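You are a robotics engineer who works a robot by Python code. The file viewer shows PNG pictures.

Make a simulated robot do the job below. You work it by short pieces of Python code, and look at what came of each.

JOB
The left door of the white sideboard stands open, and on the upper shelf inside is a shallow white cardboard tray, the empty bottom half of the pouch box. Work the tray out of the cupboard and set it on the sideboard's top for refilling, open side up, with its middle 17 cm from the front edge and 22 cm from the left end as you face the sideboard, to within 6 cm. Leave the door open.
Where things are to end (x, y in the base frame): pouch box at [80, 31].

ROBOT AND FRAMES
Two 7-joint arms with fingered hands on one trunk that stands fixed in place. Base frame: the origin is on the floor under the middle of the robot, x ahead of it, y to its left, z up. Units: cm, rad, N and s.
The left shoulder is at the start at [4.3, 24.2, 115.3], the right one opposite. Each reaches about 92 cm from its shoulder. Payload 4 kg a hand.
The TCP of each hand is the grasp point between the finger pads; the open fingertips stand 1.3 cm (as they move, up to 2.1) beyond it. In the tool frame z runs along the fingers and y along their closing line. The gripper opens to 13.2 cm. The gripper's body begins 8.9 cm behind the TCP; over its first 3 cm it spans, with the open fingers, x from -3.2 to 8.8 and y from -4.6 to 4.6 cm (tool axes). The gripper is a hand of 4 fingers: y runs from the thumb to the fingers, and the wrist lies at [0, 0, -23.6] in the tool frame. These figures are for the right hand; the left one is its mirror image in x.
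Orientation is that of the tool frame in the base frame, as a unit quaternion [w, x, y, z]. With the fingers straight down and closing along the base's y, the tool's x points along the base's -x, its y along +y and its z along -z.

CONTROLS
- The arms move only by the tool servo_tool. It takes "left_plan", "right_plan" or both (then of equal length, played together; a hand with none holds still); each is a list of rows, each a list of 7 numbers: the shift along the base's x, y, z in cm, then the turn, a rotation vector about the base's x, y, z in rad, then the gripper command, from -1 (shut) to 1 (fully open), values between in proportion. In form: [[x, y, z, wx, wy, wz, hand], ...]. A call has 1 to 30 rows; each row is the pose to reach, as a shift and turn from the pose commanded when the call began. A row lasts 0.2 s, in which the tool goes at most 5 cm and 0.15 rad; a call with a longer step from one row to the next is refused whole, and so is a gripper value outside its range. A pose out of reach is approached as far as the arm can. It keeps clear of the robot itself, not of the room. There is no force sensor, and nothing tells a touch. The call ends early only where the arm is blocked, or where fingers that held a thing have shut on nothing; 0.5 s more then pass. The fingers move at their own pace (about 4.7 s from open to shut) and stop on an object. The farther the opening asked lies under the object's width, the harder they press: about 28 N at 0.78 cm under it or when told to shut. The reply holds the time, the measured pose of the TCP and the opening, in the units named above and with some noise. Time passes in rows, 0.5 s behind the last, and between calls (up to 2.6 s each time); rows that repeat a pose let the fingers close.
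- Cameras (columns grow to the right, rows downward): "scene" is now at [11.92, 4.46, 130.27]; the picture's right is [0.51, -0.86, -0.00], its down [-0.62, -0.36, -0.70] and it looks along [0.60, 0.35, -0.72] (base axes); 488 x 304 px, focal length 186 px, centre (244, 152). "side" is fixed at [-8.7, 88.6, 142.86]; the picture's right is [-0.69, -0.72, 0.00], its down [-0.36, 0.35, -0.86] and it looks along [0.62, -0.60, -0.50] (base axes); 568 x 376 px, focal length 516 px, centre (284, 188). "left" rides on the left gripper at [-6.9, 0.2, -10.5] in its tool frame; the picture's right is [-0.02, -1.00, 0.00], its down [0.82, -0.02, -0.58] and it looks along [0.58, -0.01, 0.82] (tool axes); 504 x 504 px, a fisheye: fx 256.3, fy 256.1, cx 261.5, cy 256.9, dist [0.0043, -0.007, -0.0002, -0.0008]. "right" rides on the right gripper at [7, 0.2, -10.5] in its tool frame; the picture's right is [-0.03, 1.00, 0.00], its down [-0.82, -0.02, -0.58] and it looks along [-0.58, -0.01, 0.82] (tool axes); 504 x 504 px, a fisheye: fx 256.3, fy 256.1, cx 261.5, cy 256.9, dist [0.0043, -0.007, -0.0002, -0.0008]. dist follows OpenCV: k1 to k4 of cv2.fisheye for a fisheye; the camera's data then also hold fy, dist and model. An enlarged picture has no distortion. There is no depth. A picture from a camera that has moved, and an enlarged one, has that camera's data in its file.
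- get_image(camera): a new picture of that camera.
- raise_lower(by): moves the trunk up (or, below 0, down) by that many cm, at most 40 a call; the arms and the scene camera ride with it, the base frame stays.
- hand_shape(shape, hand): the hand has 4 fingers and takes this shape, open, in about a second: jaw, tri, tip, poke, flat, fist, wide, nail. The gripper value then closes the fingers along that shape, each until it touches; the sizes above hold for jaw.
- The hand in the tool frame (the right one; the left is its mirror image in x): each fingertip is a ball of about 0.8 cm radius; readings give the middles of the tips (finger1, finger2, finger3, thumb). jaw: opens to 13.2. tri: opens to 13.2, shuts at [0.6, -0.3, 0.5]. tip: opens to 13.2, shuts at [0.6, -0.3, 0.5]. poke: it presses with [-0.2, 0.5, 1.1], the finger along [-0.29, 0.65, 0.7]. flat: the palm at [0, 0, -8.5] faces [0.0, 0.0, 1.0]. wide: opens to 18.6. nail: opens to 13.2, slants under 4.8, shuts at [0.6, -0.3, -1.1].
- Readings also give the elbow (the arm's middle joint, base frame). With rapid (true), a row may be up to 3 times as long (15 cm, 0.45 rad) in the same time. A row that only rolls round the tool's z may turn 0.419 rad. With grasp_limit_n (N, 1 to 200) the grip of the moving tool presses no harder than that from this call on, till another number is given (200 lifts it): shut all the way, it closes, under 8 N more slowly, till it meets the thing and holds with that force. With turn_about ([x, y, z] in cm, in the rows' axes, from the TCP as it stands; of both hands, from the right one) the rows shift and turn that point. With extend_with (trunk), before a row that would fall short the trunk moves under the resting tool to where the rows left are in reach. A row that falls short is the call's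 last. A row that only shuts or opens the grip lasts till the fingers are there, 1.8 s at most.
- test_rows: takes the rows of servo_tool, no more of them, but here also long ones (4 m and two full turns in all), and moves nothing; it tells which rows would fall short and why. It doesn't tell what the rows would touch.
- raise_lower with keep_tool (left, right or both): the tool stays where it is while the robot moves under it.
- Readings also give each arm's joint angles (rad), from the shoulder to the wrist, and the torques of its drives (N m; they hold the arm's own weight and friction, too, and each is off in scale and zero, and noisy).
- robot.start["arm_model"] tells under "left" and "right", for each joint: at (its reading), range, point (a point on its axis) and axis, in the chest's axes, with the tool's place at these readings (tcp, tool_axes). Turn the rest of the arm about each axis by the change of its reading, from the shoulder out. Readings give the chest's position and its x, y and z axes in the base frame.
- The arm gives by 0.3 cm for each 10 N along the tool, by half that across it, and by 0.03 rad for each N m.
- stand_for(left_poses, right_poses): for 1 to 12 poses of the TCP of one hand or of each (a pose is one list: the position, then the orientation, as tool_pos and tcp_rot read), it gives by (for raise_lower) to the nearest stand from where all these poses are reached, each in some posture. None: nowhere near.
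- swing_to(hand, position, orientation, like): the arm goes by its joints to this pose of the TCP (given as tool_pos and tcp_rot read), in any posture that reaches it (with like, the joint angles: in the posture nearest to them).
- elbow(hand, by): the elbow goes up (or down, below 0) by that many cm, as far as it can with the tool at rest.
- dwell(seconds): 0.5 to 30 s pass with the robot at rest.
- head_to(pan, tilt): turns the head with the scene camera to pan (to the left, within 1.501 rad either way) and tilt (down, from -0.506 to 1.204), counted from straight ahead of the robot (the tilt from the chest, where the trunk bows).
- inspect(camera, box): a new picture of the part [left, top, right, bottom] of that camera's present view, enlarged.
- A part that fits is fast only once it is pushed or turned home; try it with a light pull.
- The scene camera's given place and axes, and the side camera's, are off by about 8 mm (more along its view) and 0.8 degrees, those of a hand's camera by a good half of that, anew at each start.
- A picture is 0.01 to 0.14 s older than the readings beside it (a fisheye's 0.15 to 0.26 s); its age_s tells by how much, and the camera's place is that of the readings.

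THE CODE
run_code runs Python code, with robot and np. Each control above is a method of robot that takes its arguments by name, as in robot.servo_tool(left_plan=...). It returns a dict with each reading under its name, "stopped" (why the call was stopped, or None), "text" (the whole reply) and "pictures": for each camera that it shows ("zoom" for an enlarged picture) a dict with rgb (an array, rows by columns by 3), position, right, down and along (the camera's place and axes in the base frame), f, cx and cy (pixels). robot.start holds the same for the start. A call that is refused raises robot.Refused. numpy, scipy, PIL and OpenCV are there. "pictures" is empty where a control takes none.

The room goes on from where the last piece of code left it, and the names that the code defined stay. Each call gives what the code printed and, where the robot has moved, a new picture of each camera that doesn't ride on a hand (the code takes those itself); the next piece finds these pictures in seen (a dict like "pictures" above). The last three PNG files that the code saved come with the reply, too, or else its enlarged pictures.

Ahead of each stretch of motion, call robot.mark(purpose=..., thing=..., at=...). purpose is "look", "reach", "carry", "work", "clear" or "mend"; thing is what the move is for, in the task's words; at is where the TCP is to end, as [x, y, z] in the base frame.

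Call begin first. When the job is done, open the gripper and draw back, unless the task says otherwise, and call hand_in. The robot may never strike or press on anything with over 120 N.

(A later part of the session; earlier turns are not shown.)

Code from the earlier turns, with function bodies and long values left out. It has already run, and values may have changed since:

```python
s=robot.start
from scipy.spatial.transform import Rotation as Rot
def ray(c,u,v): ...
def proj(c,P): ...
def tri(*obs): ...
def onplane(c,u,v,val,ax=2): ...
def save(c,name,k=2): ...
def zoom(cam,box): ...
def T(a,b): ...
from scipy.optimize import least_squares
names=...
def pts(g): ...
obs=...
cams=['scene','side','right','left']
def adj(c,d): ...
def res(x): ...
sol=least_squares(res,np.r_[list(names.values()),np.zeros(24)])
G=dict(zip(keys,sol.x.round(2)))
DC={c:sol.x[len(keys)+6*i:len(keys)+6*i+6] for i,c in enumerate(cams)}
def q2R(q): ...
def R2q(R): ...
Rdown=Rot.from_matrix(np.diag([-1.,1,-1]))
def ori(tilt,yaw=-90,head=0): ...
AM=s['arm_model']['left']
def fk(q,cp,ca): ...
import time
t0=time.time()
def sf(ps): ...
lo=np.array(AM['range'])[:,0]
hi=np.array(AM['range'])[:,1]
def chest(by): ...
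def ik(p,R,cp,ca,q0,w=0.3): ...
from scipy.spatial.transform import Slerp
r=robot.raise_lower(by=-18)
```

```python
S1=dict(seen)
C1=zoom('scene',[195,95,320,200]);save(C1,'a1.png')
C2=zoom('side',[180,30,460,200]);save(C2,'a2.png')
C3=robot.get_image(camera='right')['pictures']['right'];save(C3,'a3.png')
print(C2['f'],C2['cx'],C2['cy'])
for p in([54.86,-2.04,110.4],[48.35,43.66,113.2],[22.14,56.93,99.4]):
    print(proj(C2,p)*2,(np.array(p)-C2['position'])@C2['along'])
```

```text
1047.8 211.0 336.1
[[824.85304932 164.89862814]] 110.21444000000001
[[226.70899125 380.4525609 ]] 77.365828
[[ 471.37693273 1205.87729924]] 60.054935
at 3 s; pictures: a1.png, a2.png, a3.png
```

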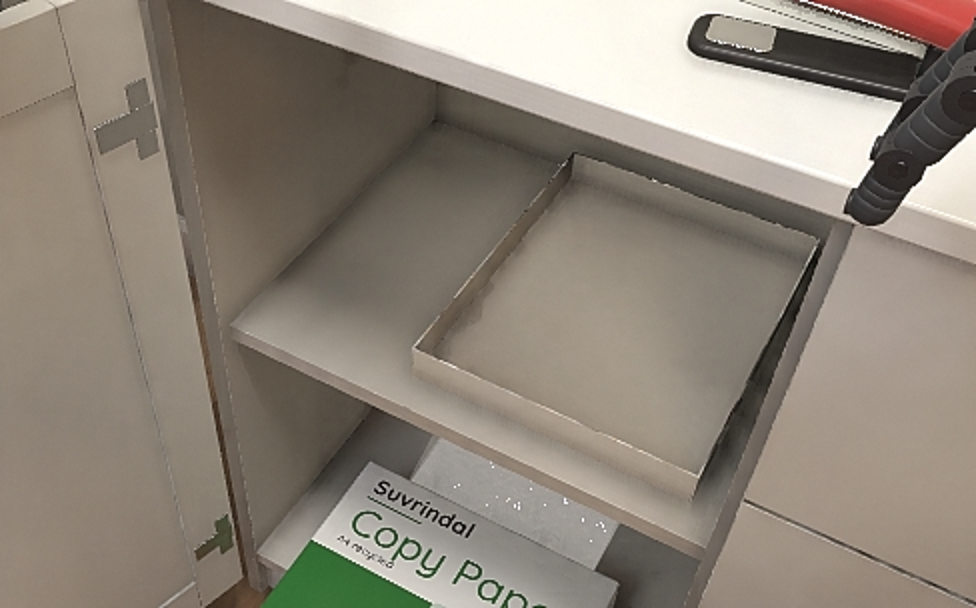

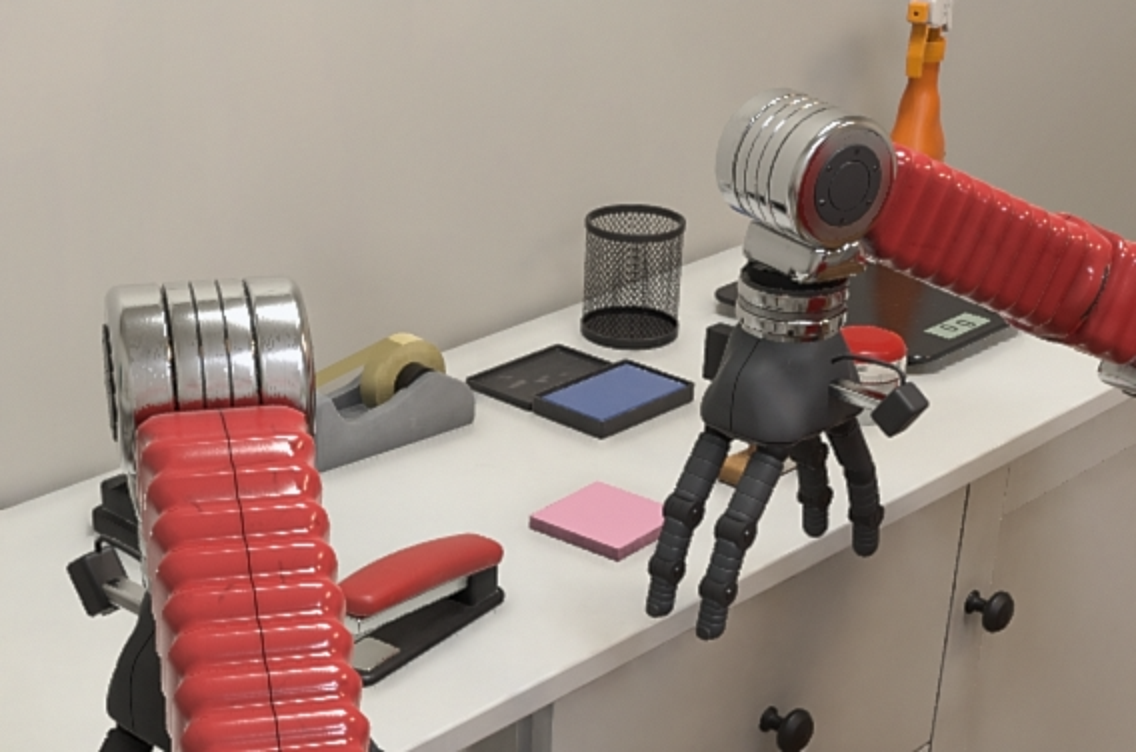

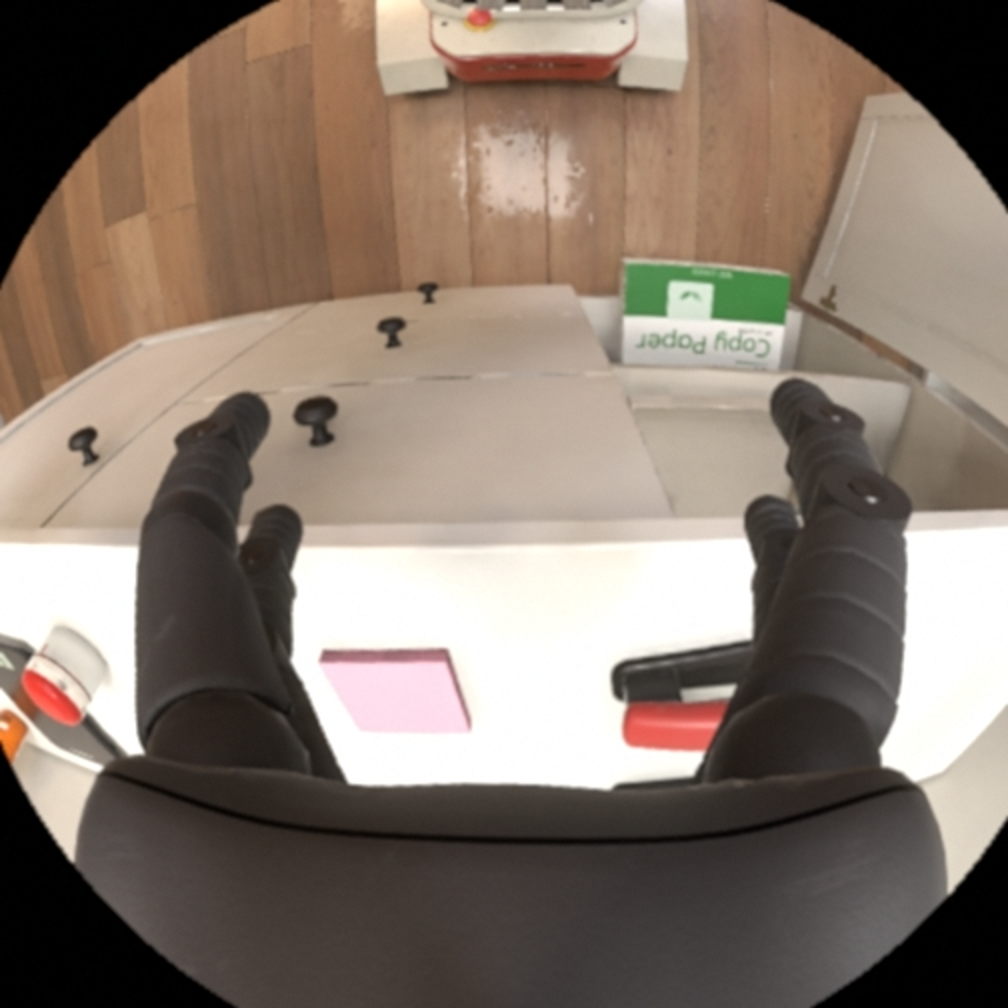

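```python
c=adj(C1,DC['scene'])
for n,u,v in[('FL',413,347),('FR',698,477),('BL',574,153),('BR',818,239)]:print(n,onplane(c,u/2,v/2,46.92))
from scipy.interpolate import CubicSpline,PchipInterpolator
from scipy.spatial.transform import RotationSpline
cur=dict(p=np.array(r['left_tool_pos']),R=q2R(r['left_tcp_rot']))
def gw(w): return float(np.clip(w/13.2*2-1,-1,1))
def rows_from(ps,Rs,gs):
    return [[float(a) for a in np.r_[np.array(p)-cur['p'],(R*cur['R'].inv()).as_rotvec(),g]] for p,R,g in zip(ps,Rs,gs)]
def ease(n,a=.25):
    t=(np.arange(n)+.5)/n;v=np.minimum(1,np.minimum(t,1-t)/a);return np.cumsum(v)/v.sum()
def curve(W,us):
    W=np.array(W,float);d=np.r_[0,np.cumsum(np.linalg.norm(np.diff(W,axis=0),axis=1))]
    return PchipInterpolator(d/d[-1],W)(us)
def go(ps,Rs,gs,**k):
    global r
    r=robot.servo_tool(left_plan=rows_from(ps,Rs,gs),**k)
    if r['stopped']: cur.update(p=np.array(r['left_tool_pos']),R=q2R(r['left_tcp_rot']))
    else: cur.update(p=np.array(ps[-1],float),R=Rs[-1])
    print('\n'.join(l for l in r['text'].split('\n') if not l.startswith('right_')));print('stopped',r['stopped'])
    return r
TILT=22
us=ease(20,.2)
ps=curve([cur['p'],[53.5,30,81],[56.5,23,66],[62.5,21.9,52]],us)
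ur=np.r_[ease(17,.15),1,1,1]
Rs=[ori(TILT*u,90*u) for u in ur]
gs=[gw(13.2-(13.2-6)*u) for u in ur]
print(robot.test_rows(left_plan=rows_from(ps,Rs,gs))['text'])
q=np.array(r['left_joint angles'])
for p,R in zip(ps,Rs):
    q,e=ik(p,R,r['chest position'],r['chest axes'],q);J=fk(q,r['chest position'],r['chest axes'])[2]
    print(p.round(1),'wrist',J[5].round(1),'elb',J[3].round(1),'cam',(p+R.apply([-8.8,0,-10.5])).round(1),'fing',(p+R.apply([0,-7,0])).round(1))
```

```text
FL [70.26 33.91 46.92]
FR [69.97  9.66 46.92]
BL [100.61  33.66  46.92]
BR [100.56   9.63  46.92]
every row is in reach
left fingertips at the last pose, as now bent (base frame): [[55.8, 23.8, 48.8], [55.8, 20.2, 48.8], [69.5, 20.1, 54.4], [69.5, 23.7, 54.4]]
[48.5 43.3 89.5] wrist [ 48.4  43.3 113.1] elb [22.1 57.1 99.1] cam [ 57.2  43.5 100.1] fing [48.6 36.3 89.5]
[48.9 42.1 89.1] wrist [ 48.4  42.1 112.7] elb [22.5 56.9 99.1] cam [57.5 42.9 99.8] fing [49.5 35.2 89.1]
[49.6 40.3 88.4] wrist [ 48.5  40.3 112. ] elb [23.2 56.6 98.9] cam [57.7 42.  99.3] fing [50.9 33.4 88.4]
[50.5 37.9 87.2] wrist [ 48.7  37.9 110.8] elb [24.3 56.1 98.6] cam [58.1 40.5 98.3] fing [52.5 31.2 87.3]
[51.4 35.3 85.6] wrist [ 49.1  35.3 109.2] elb [25.7 55.4 98.2] cam [58.4 38.8 96.9] fing [54.2 28.9 85.9]
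[52.3 33.  83.9] wrist [ 49.4  33.  107.4] elb [26.9 54.8 97.7] cam [58.6 37.3 95.3] fing [55.7 26.9 84.3]
[53.1 30.9 82. ] wrist [ 49.5  30.9 105.4] elb [27.9 54.1 97. ] cam [58.6 36.1 93.5] fing [57.2 25.3 82.7]
[53.8 29.2 80. ] wrist [ 49.6  29.2 103.3] elb [28.8 53.5 96.2] cam [58.4 35.1 91.5] fing [58.4 24.  80.8]
[54.4 27.5 77.6] wrist [ 49.5  27.5 100.7] elb [29.6 52.9 95.1] cam [58.  34.1 89.1] fing [59.5 22.9 78.6]
[54.8 26.  74.8] wrist [49.4 26.  97.8] elb [30.3 52.3 93.8] cam [57.4 33.1 86.2] fing [60.4 21.9 76.1]
[55.3 24.7 71.9] wrist [49.3 24.7 94.8] elb [30.8 51.6 92.3] cam [56.8 32.3 83.2] fing [61.2 21.2 73.5]
[55.8 23.6 68.9] wrist [49.2 23.6 91.6] elb [31.2 51.  90.7] cam [56.2 31.7 80. ] fing [62.  20.9 70.7]
[56.5 23.  66.1] wrist [49.3 23.  88.6] elb [31.3 50.5 89.2] cam [55.7 31.4 76.8] fing [62.9 20.9 68.1]
[57.3 22.7 63.3] wrist [49.5 22.7 85.6] elb [31.4 49.9 87.6] cam [55.4 31.3 73.7] fing [63.8 21.3 65.5]
[58.4 22.3 60.5] wrist [50.  22.3 82.6] elb [31.5 49.2 86. ] cam [55.4 31.1 70.6] fing [64.9 21.8 63. ]
[59.7 22.1 57.7] wrist [50.9 22.1 79.6] elb [31.7 48.2 84.5] cam [55.9 30.9 67.5] fing [66.2 22.  60.3]
[60.8 22.  55.2] wrist [52.  22.  77.1] elb [32.1 47.2 83.4] cam [56.9 30.8 64.9] fing [67.3 22.  57.8]
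[61.8 21.9 53.4] wrist [52.9 21.9 75.3] elb [32.4 46.4 82.7] cam [57.8 30.7 63.2] fing [68.2 21.9 56. ]
[62.3 21.9 52.4] wrist [53.5 21.9 74.3] elb [32.6 45.9 82.2] cam [58.4 30.7 62.1] fing [68.8 21.9 55. ]
[62.5 21.9 52. ] wrist [53.6 21.9 73.9] elb [32.7 45.7 82.1] cam [58.6 30.7 61.7] fing [69.  21.9 54.6]
at 3 s; pictures: scene, side
```

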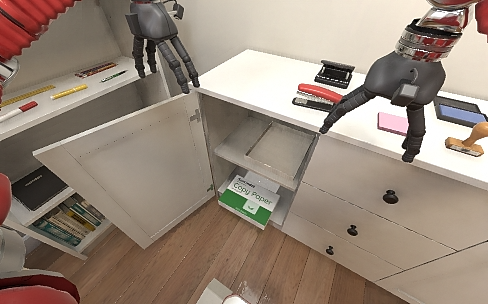

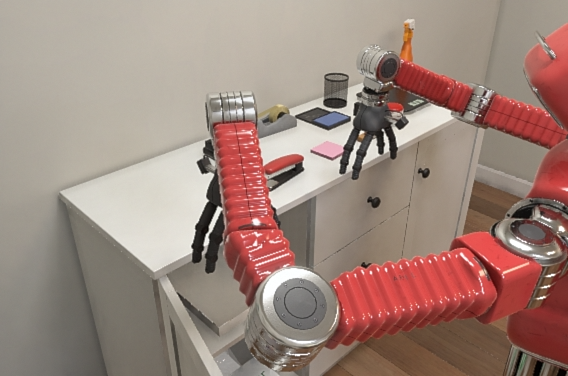

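```python
ps=curve([cur['p'],[51.5,30,81],[55,23,66],[63.5,21.8,51]],us)
robot.mark(purpose='reach',thing='pouch box tray',at=[63.5,21.8,51])
go(ps,Rs,gs)
H1=robot.get_image(camera='left')['pictures']['left'];save(H1,'a1.png')
```

```text
t: 7.9
left_tool_pos: [63.52, 21.73, 51.11]
left_tcp_rot: [0.138, -0.693, 0.695, -0.133]
left_gripper_width: 5.96
left_shape: jaw
left_fingertips: [[-1.83, 3.68, 0.64], [1.78, 3.7, 0.45], [1.73, -3.81, 0.46], [-1.74, -3.84, 0.47]]
left_joint angles: [1.279, 0.716, -1.459, 1.611, -2.351, 1.121, 1.038]
left_joint torques: [18.45, 3.2, 7.41, 2.07, -0.31, -0.35, 0.03]
left_elbow: [33.07, 44.88, 81.99]
left joints allow a turn about the tool's z of: [4.538, -2.618]
trunk travel left (down, up): [-20.0, 55.5]
chest position: [6.96, -0.06, 97.24]
chest axes: [[0.9639, 0.0, -0.2664], [0.0, 1.0, -0.0001], [0.2664, 0.0, 0.9639]]
head pan, tilt: [0.531, 0.796]
stopped None
at 8 s; pictures: scene, side, a1.png
```

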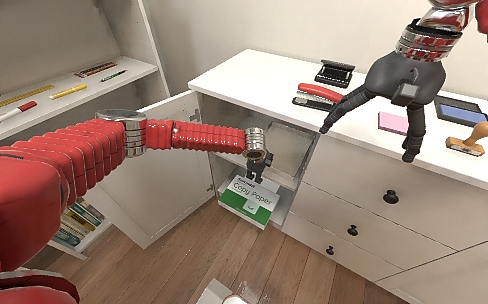

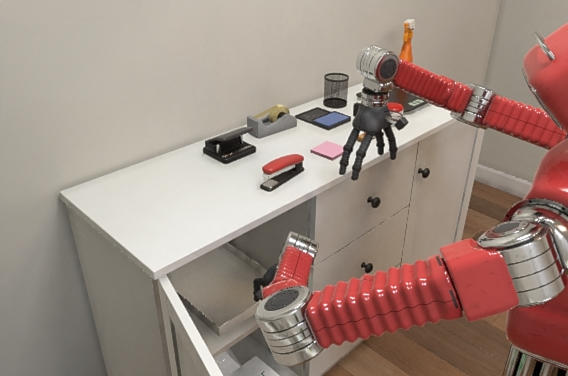

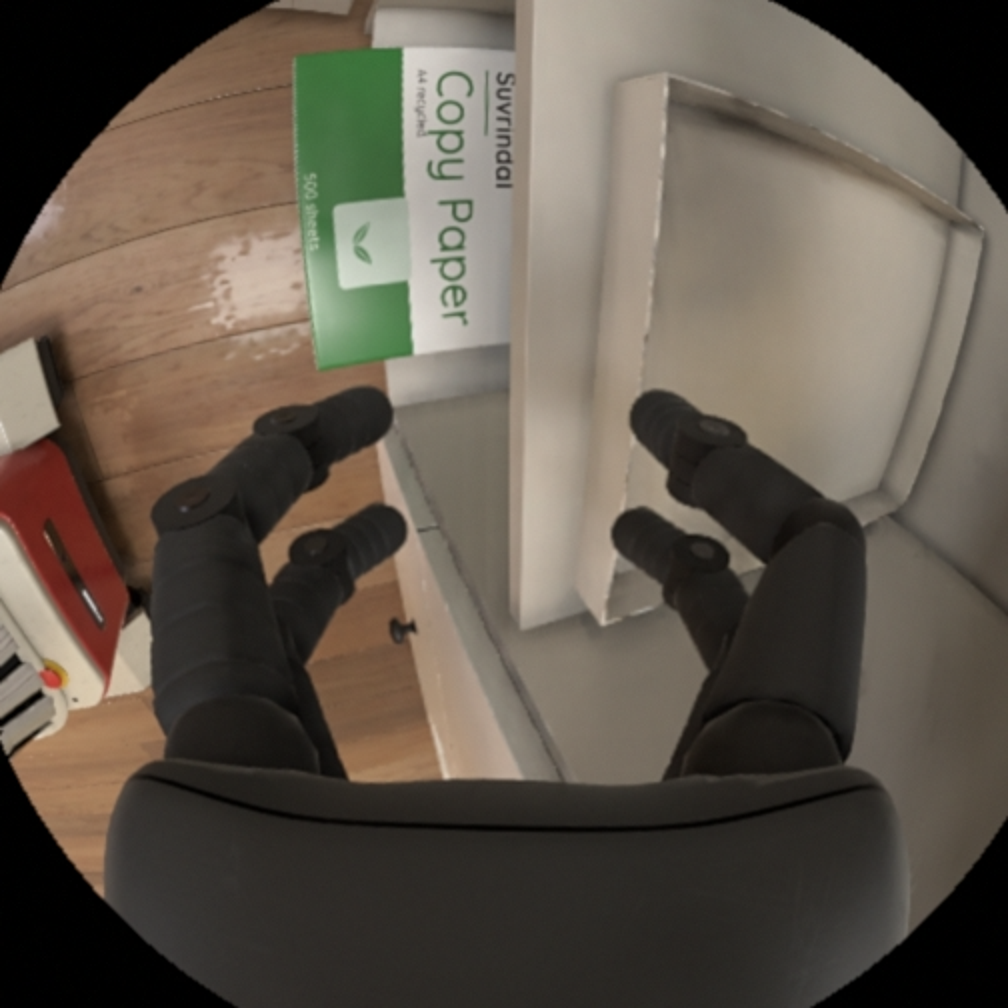

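```python
Z1=zoom('left',[280,10,370,100]);save(Z1,'a1.png')
Z2=zoom('left',[245,245,335,335]);save(Z2,'a2.png')
Z3=zoom('left',[150,150,370,330]);save(Z3,'a3.png')
def tips(r): return np.array(r['left_tool_pos'])+q2R(r['left_tcp_rot']).apply(r['left_fingertips'])
P=pts(G)
for k in('tFLt','tFLb'):print(k,proj(Z1,P[k])*2)
for k in('tFRt','tFRb','sR'):print(k,proj(Z2,P[k])*2)
print(proj(Z3,tips(r))*2, proj(H1,tips(r))*2)
r1=r
```

```text
tFLt [[575.904094   371.92068763]]
tFLb [[390.28068931 482.46459059]]
tFRt [[662.70398444 790.85673889]]
tFRb [[505.21965869 568.05995909]]
sR [[201.4366022  814.01764444]]
[[212.80287663 402.96533479]
 [246.41632483 654.82309763]
 [801.28524842 661.86147341]
 [859.36434726 430.72966481]] [[379.81046928 425.57997521]
 [394.14058621 546.63412137]
 [663.16874337 549.89793247]
 [688.62103385 439.3399334 ]]
at 8 s; pictures: a1.png, a2.png, a3.png
```

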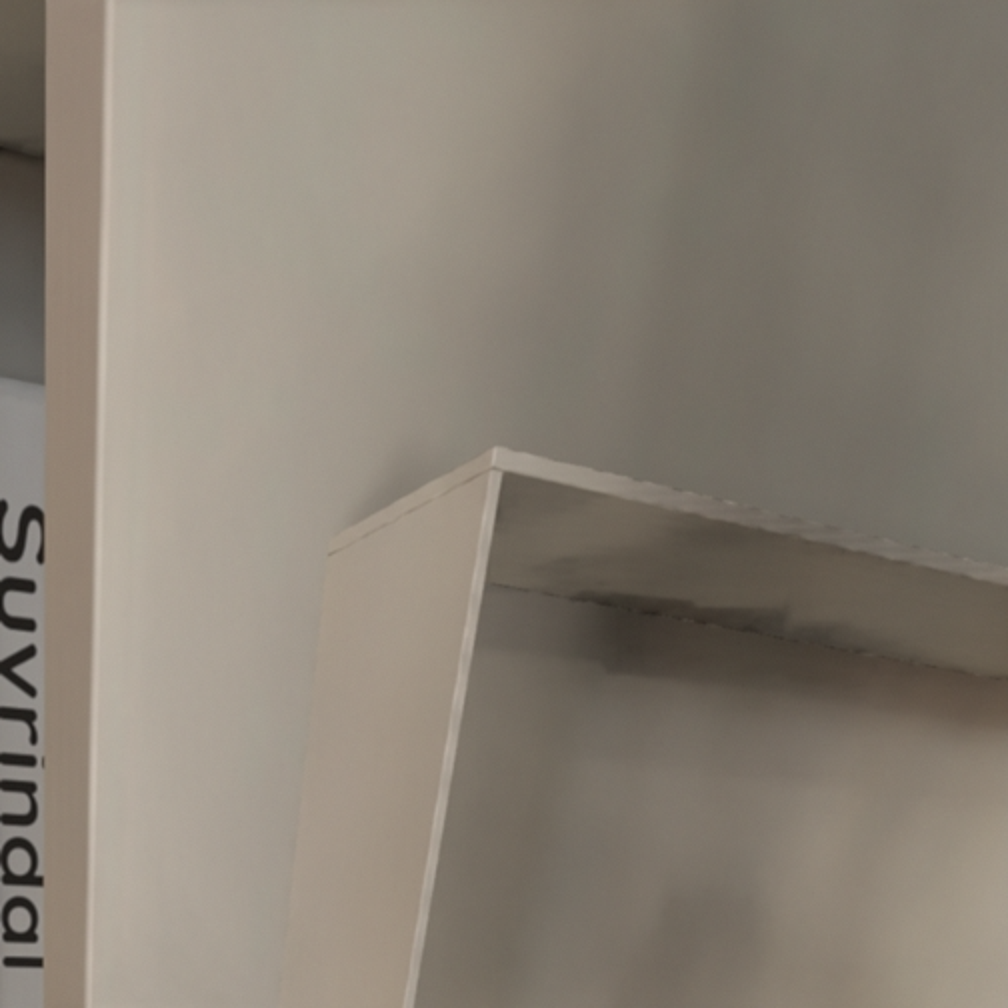

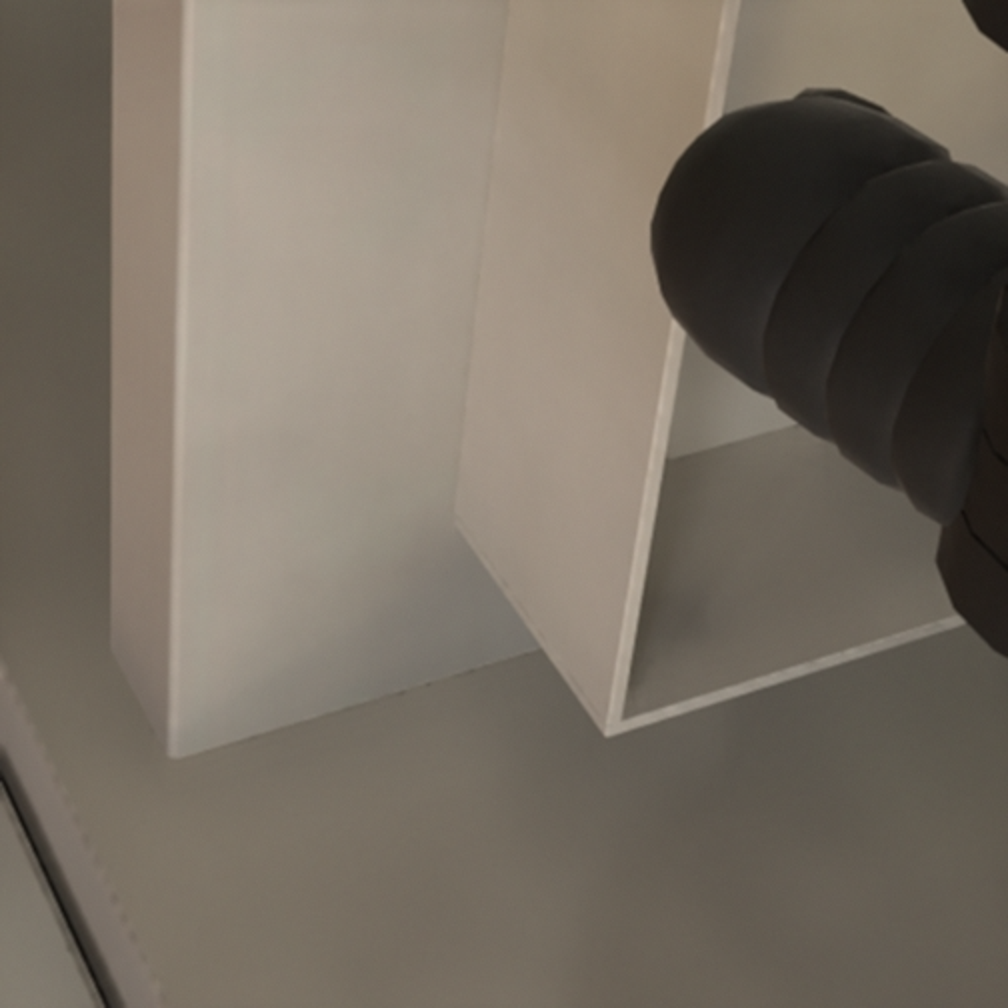

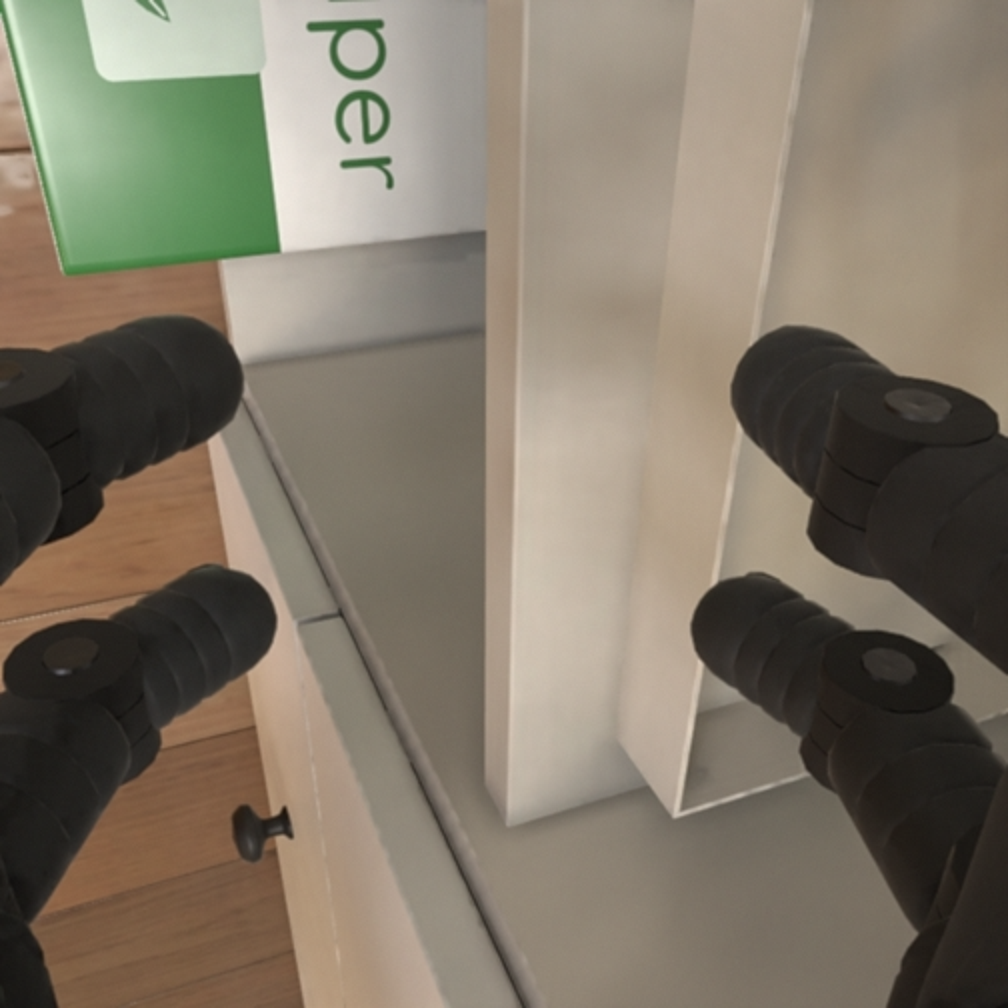

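```python
def adj(c,d):
    B=np.stack([c['right'],c['down'],c['along']],1);B2=B@Rot.from_rotvec(d[3:]).as_matrix()
    o=dict(c);o['position']=np.array(c['position'])+B@d[:3];o['right'],o['down'],o['along']=B2.T
    return o
names.update(L=30.5);keys=list(names)
pts0=pts
def pts2(g):
    P=pts0(g);e=np.array([g['tyl']-g['tyr'],g['tx2']-g['tx'],0]);e=e/np.linalg.norm(e)*g['L']
    P['tBLt']=np.array(P['tFLt'])+e;P['tBRt']=np.array(P['tFRt'])+e
    return P
obs2=[o+(0.7,) for o in obs]+[('scene',C1,2,'tFLt',413,347,1),('scene',C1,2,'tFRt',698,477,1),('scene',C1,2,'tBLt',574,153,1),('scene',C1,2,'tBRt',818,239,1),('scene',C1,2,'sL',229,325,1),
('left',Z1,2,'tFLt',494,446,4),('left',Z1,2,'tFLb',330,540,4),('left',Z2,2,'tFRt',607,737,4),('left',Z2,2,'tFRb',455,525,4),('left',Z2,2,'sR',173,759,4),
('left',H1,2,'tBLt',985,229,1.5),('left',H1,2,'tBRt',905,506,1.5)]
tipobs=[(Z3,tips(r1),np.array([[178,381],[222,620],[745,628],[796,391]])/2,4)]
def res2(x):
    g=dict(zip(keys,x));P=pts2(g);D={c:x[len(keys)+6*i:len(keys)+6*i+6] for i,c in enumerate(cams)}
    r=[]
    for cn,c,k,p,u,v,sg in obs2:
        r+=list((proj(adj(c,D[cn]),P[p])[0]-np.array([u,v])/k)/sg)
    for c,X,U,sg in tipobs: r+=list(((proj(adj(c,D['left']),X)-U)/sg).ravel())
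    for cn in cams:
        f=1 if cn in('scene','side') else .55
        r+=list(D[cn][:3]/(np.array([.55,.55,.9])*f))+list(D[cn][3:]/(.009*f))
    r+=[(g['xf']-63)/.4,(g['yl']-53)/.4]
    return np.array(r)
def fit():
    global G,DC,sol
    sol=least_squares(res2,np.r_[list(names.values()),np.zeros(24)])
    G=dict(zip(keys,sol.x.round(2)));sd=np.sqrt(np.diag(np.linalg.inv(sol.jac.T@sol.jac)))
    print({k:(float(G[k]),float(sd[i].round(2))) for i,k in enumerate(keys)})
    DC={c:sol.x[len(keys)+6*i:len(keys)+6*i+6] for i,c in enumerate(cams)}
    for c in DC:print(c,DC[c].round(3))
    print(sol.fun.round(1))
fit()
c=adj(H1,DC['left'])
Rt=q2R(r1['left_tcp_rot']);pt=np.array(r1['left_tool_pos'])
for n,u,v in[('f1 dip',284,420),('f1 pip',194,499),('th dip',714,427),('f2 dip',314,546),('f3 dip',703,550)]:
    print(n,Rt.inv().apply(onplane(c,u/2,v/2,pt[1]+(2.7 if n[:2] in('f1','th') else -0.9),1)-pt).round(2))
```

```text
{'xf': (62.85, 0.13), 'yl': (52.73, 0.11), 'zt': (80.07, 0.16), 'xb': (104.4, 0.31), 'yr': (-86.24, 0.93), 'tx': (70.36, 0.09), 'tyl': (33.75, 0.08), 'tyr': (9.5, 0.12), 'tx2': (70.18, 0.1), 'zs': (43.8, 0.17), 'th': (3.09, 0.06), 'sx': (67.01, 0.1), 'syl': (49.78, 0.13), 'syr': (7.2, 0.15), 'dx': (19.56, 0.24), 'dy': (62.2, 0.27), 'dz': (77.54, 0.34), 'zu': (78.06, 0.17), 'dzb': (7.11, 1.21), 'L': (30.58, 0.25)}
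scene [ 0.215  0.351  1.472 -0.011  0.008 -0.014]
side [ 0.139  0.248 -0.303  0.003  0.007 -0.   ]
right [-0.163  0.165  0.057 -0.003 -0.003 -0.001]
left [ 0.591  0.411 -0.634 -0.003 -0.003  0.005]
[-0.8  0.4  0.4  0.4  0.5 -0.8 -0.4  0.4  0.6 -1.  -0.9  1.7  0.1  0.3
  0.4 -0.7 -0.3  0.1  0.7  0.3 -0.1  0.1 -1.3  0.5  1.2 -0.4 -0.2  1.4
  0.7 -0.8 -0.2  0.4  0.2 -0.6 -0.5 -0.3  0.  -0.8  0.2  0.3  1.4  0.5
 -2.2 -0.4  0.4 -0.1  0.1  0.1  0.1 -0.2 -0.4  0.4 -0.6  0.1 -0.2 -0.4
 -0.4 -0.8  0.5  0.   0.8 -0.2 -0.1  0.   0.2 -0.3  0.  -0.3  0.4 -0.3
 -0.5  0.3 -0.  -0.  -0.6  1.   0.5 -0.5 -0.3  0.1  0.7 -0.3  0.   1.2
  0.4  0.6  1.6 -1.2  0.9 -1.5  0.3  0.5 -0.3  0.3  0.8 -0.  -0.5  0.5
  0.1 -0.6 -0.6 -0.2  2.   1.4 -1.3 -0.6 -0.6  0.9 -0.4 -0.7]
f1 dip [-2.69  4.97 -1.43]
f1 pip [-2.71  5.51 -4.6 ]
th dip [-2.73 -4.42 -1.64]
f2 dip [ 0.91  5.   -1.41]
f3 dip [ 0.87 -5.04 -1.38]
at 8 s; pictures: none, as the robot has not moved
```

```python
us=ease(10,.3)
ps=curve([cur['p'],[67.3,21.7,49.1],[69.4,21.63,47.4],[70.14,21.62,45.95]],us)
Rs=[ori(TILT,90,-0.4*u) for u in us]
gs=[gw(6-(6-2.1)*min(1,u*1.1)) for u in us]
print(robot.test_rows(left_plan=rows_from(ps,Rs,gs))['text'])
robot.mark(purpose='reach',thing='pouch box tray',at=[70.14,21.62,45.95])
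go(ps,Rs,gs)
H2=robot.get_image(camera='left')['pictures']['left'];save(H2,'a1.png')
Z=zoom('left',[190,160,330,310]);save(Z,'a2.png')
print(tips(r))
P=pts2(G);print({k:(proj(adj(H2,DC['left']),P[k])*2).round() for k in('tFLt','tFLb','tFRt','tFRb','tBLt','tBRt')})
```

```text
every row is in reach
left fingertips at the last pose, as now bent (base frame): [[66.9, 23.5, 44.2], [66.9, 19.9, 44.2], [73.8, 19.8, 47.0], [73.9, 23.4, 47.0]]
t: 10.3
left_tool_pos: [70.11, 21.64, 45.96]
left_tcp_rot: [0.137, -0.693, 0.695, -0.133]
left_gripper_width: 2.03
left_shape: jaw
left_fingertips: [[-1.73, 1.78, 0.62], [1.8, 1.81, 0.63], [1.86, -1.79, 0.49], [-1.74, -1.81, 0.52]]
left_joint angles: [1.267, 0.522, -1.447, 1.194, -2.288, 0.965, 0.846]
left_joint torques: [20.4, 1.99, 6.15, 1.61, -0.24, -0.41, 0.05]
left_elbow: [35.9, 39.25, 79.92]
left joints allow a turn about the tool's z of: [4.189, -2.618]
trunk travel left (down, up): [-20.0, 55.5]
chest position: [6.97, -0.07, 97.24]
chest axes: [[0.9638, 0.0, -0.2665], [0.0, 1.0, 0.0], [0.2665, 0.0, 0.9638]]
head pan, tilt: [0.531, 0.796]
stopped None
[[68.69515722 23.37993918 44.72852464]
 [68.66510513 19.85017565 44.6864979 ]
 [71.949997   19.77558966 46.16539016]
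 [71.98589182 23.3755909  46.16701236]]
{'tFLt': array([[538., -32.]]), 'tFLb': array([[486.,  11.]]), 'tFRt': array([[516., 746.]]), 'tFRb': array([[490., 690.]]), 'tBLt': array([[1022.,  227.]]), 'tBRt': array([[913., 561.]])}
at 10 s; pictures: scene, side, a1.png, a2.png
```

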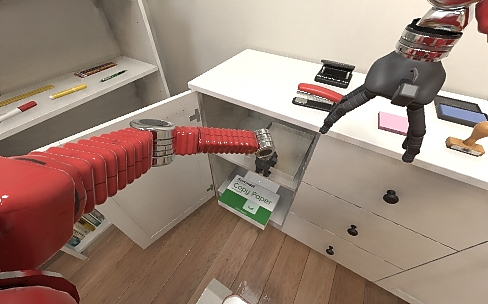

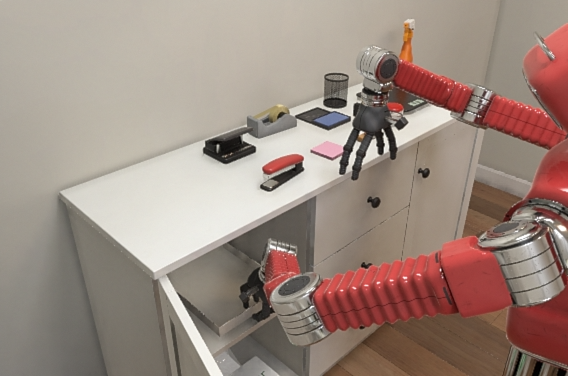

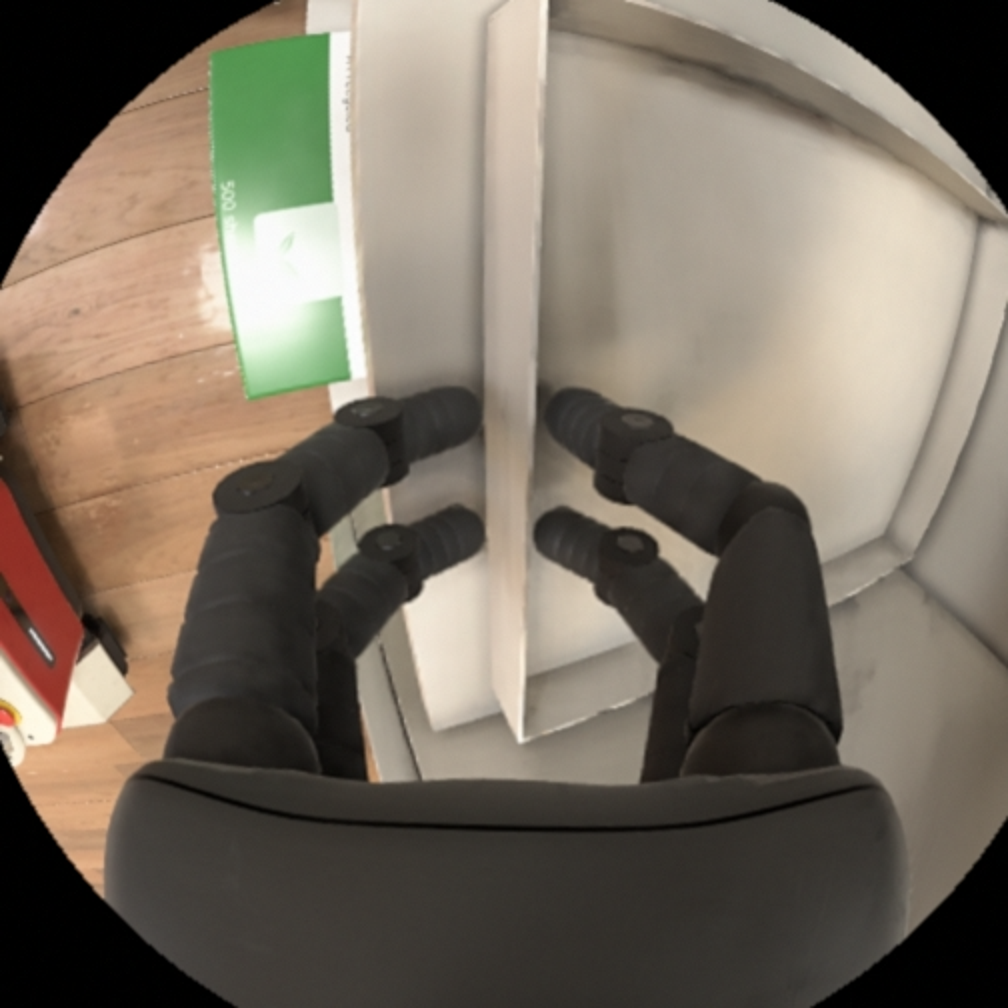

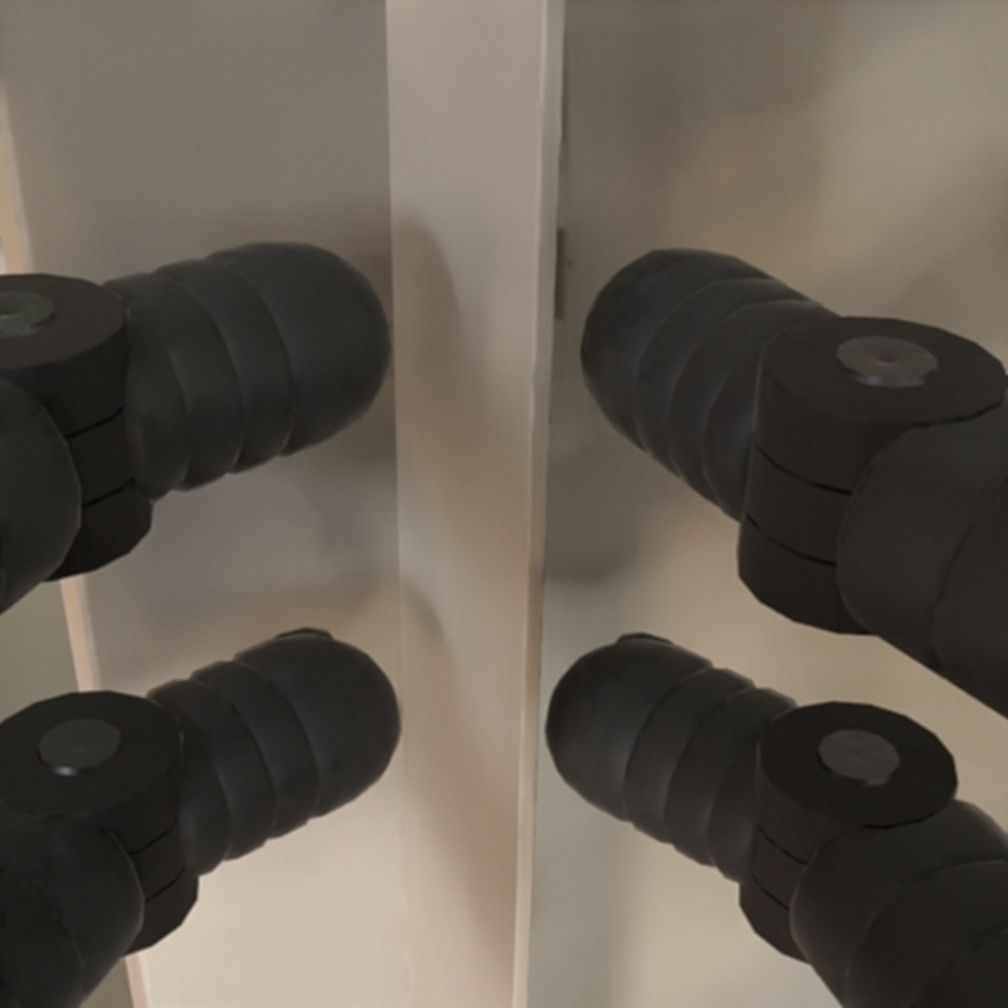

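```python
robot.mark(purpose='reach',thing='pouch box tray',at=[70.14,21.62,45.95])
go([cur['p']]*2,[cur['R']]*2,[-1,-1])
H3=robot.get_image(camera='left')['pictures']['left'];save(H3,'a1.png')
Z=zoom('left',[190,160,330,310]);save(Z,'a2.png')
Zs=zoom('side',[160,230,320,350]);save(Zs,'a3.png')
print(tips(r))
```

```text
t: 11.8
left_tool_pos: [70.12, 21.65, 45.93]
left_tcp_rot: [0.137, -0.692, 0.696, -0.133]
left_gripper_width: 0.01
left_shape: jaw
left_fingertips: [[-1.78, 0.54, 0.38], [1.82, 0.45, 0.38], [1.76, -0.55, 0.41], [-1.89, -0.55, 0.42]]
left_joint angles: [1.269, 0.52, -1.447, 1.19, -2.283, 0.967, 0.843]
left_joint torques: [21.31, 1.69, 6.55, 1.61, -0.3, -0.55, 0.09]
left_elbow: [35.9, 39.25, 79.92]
left joints allow a turn about the tool's z of: [4.189, -2.618]
trunk travel left (down, up): [-20.0, 55.5]
chest position: [6.98, -0.07, 97.24]
chest axes: [[0.9638, 0.0, -0.2666], [0.0, 1.0, 0.0], [0.2666, 0.0, 0.9638]]
head pan, tilt: [0.531, 0.796]
stopped None
[[69.76979941 23.43522505 45.3871086 ]
 [69.83713183 19.83474324 45.39696294]
 [70.77571134 19.88824178 45.74439123]
 [70.79578716 23.53816968 45.75933373]]
at 12 s; pictures: scene, side, a1.png, a2.png, a3.png
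```

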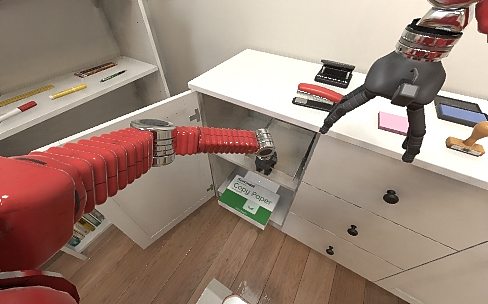

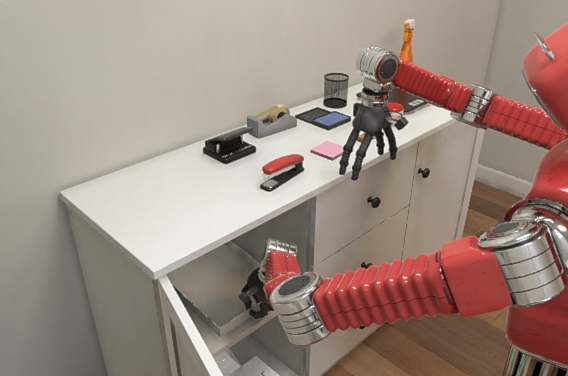

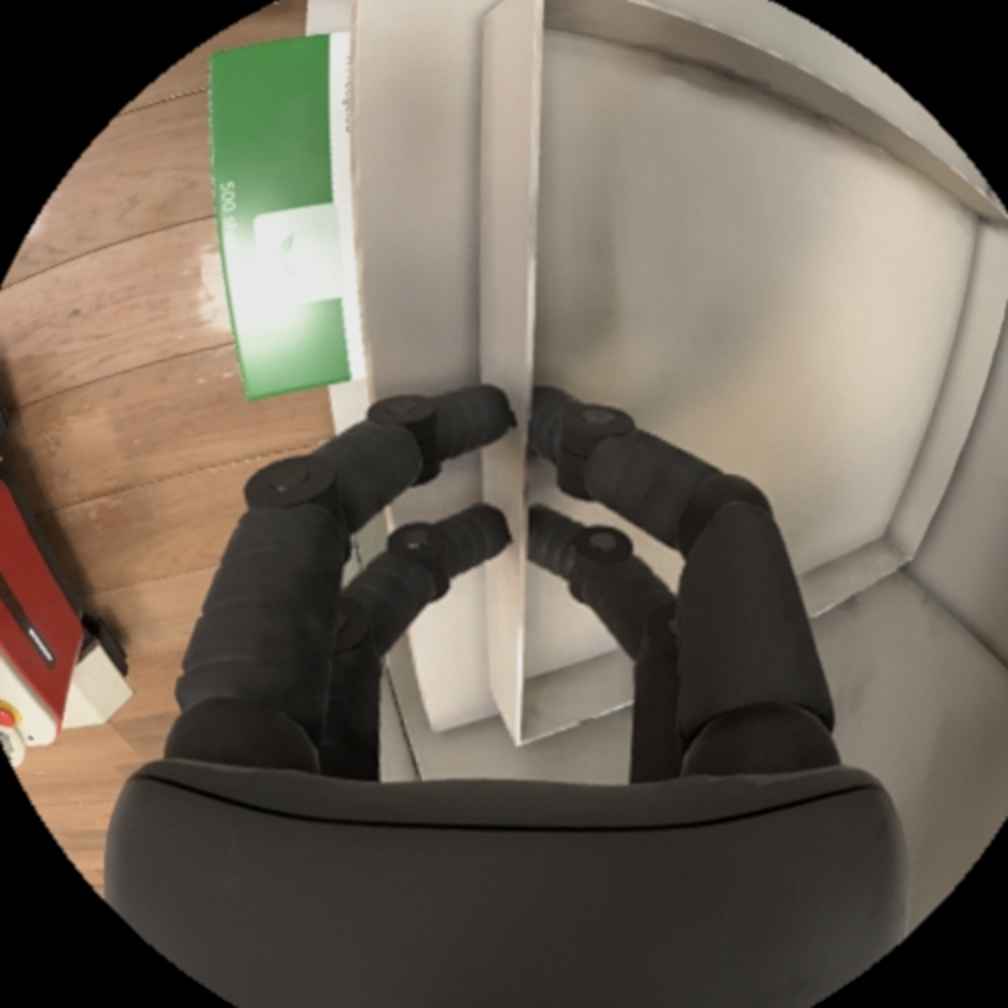

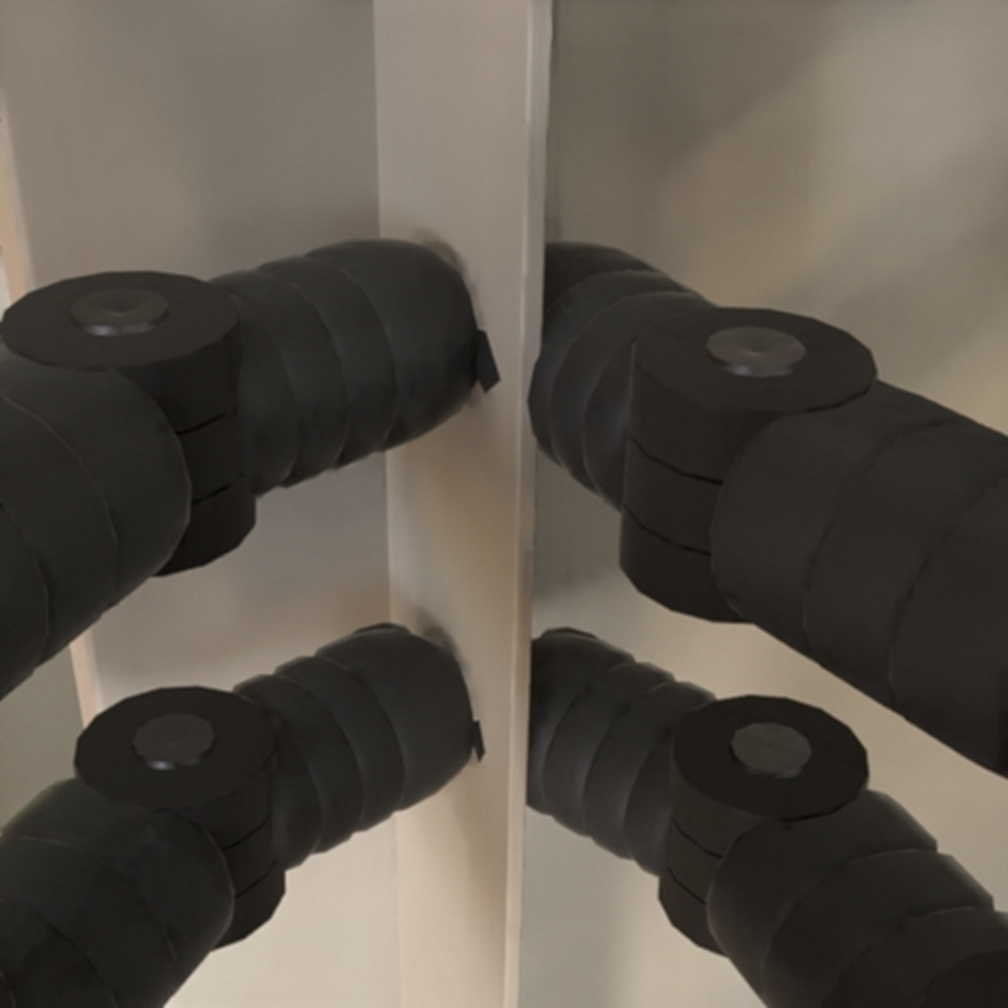

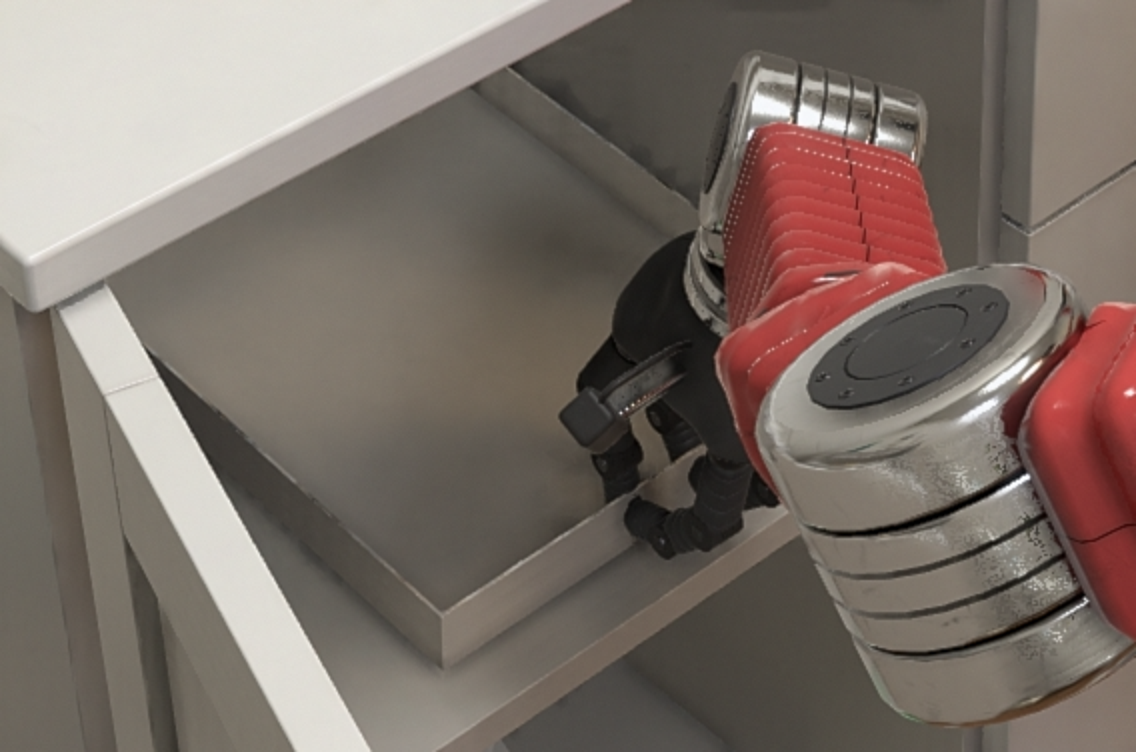

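```python
us=ease(10,.35)
ps=curve([cur['p'],[66,21.8,47.6],[59,22.3,50.5]],us)
robot.mark(purpose='carry',thing='pouch box tray',at=[59,22.3,50.5])
go(ps,[cur['R']]*10,[-1]*10)
H4=robot.get_image(camera='left')['pictures']['left'];save(H4,'a1.png')
Z=zoom('left',[190,160,330,310]);save(Z,'a2.png')
Zc=zoom('scene',[195,95,320,200]);save(Zc,'a3.png')
print(tips(r))
```

```text
t: 14.1
left_tool_pos: [58.98, 22.44, 50.57]
left_tcp_rot: [0.137, -0.692, 0.696, -0.133]
left_gripper_width: 0.01
left_shape: jaw
left_fingertips: [[-1.78, 0.54, 0.38], [1.82, 0.45, 0.38], [1.76, -0.55, 0.41], [-1.89, -0.55, 0.42]]
left_joint angles: [1.23, 0.798, -1.463, 1.772, -2.417, 1.152, 1.122]
left_joint torques: [16.99, 3.98, 7.4, 2.45, -0.45, -0.43, 0.03]
left_elbow: [31.02, 47.16, 81.82]
left joints allow a turn about the tool's z of: [4.712, -2.443]
trunk travel left (down, up): [-20.0, 55.5]
chest position: [6.99, -0.07, 97.19]
chest axes: [[0.9637, 0.0, -0.2671], [0.0, 1.0, 0.0], [0.2671, 0.0, 0.9637]]
head pan, tilt: [0.531, 0.796]
stopped None
[[58.62979941 24.22522505 50.0271086 ]
 [58.69713183 20.62474324 50.03696294]
 [59.63571134 20.67824178 50.38439123]
 [59.65578716 24.32816968 50.39933373]]
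at 14 s; pictures: scene, side, a1.png, a2.png, a3.png
```

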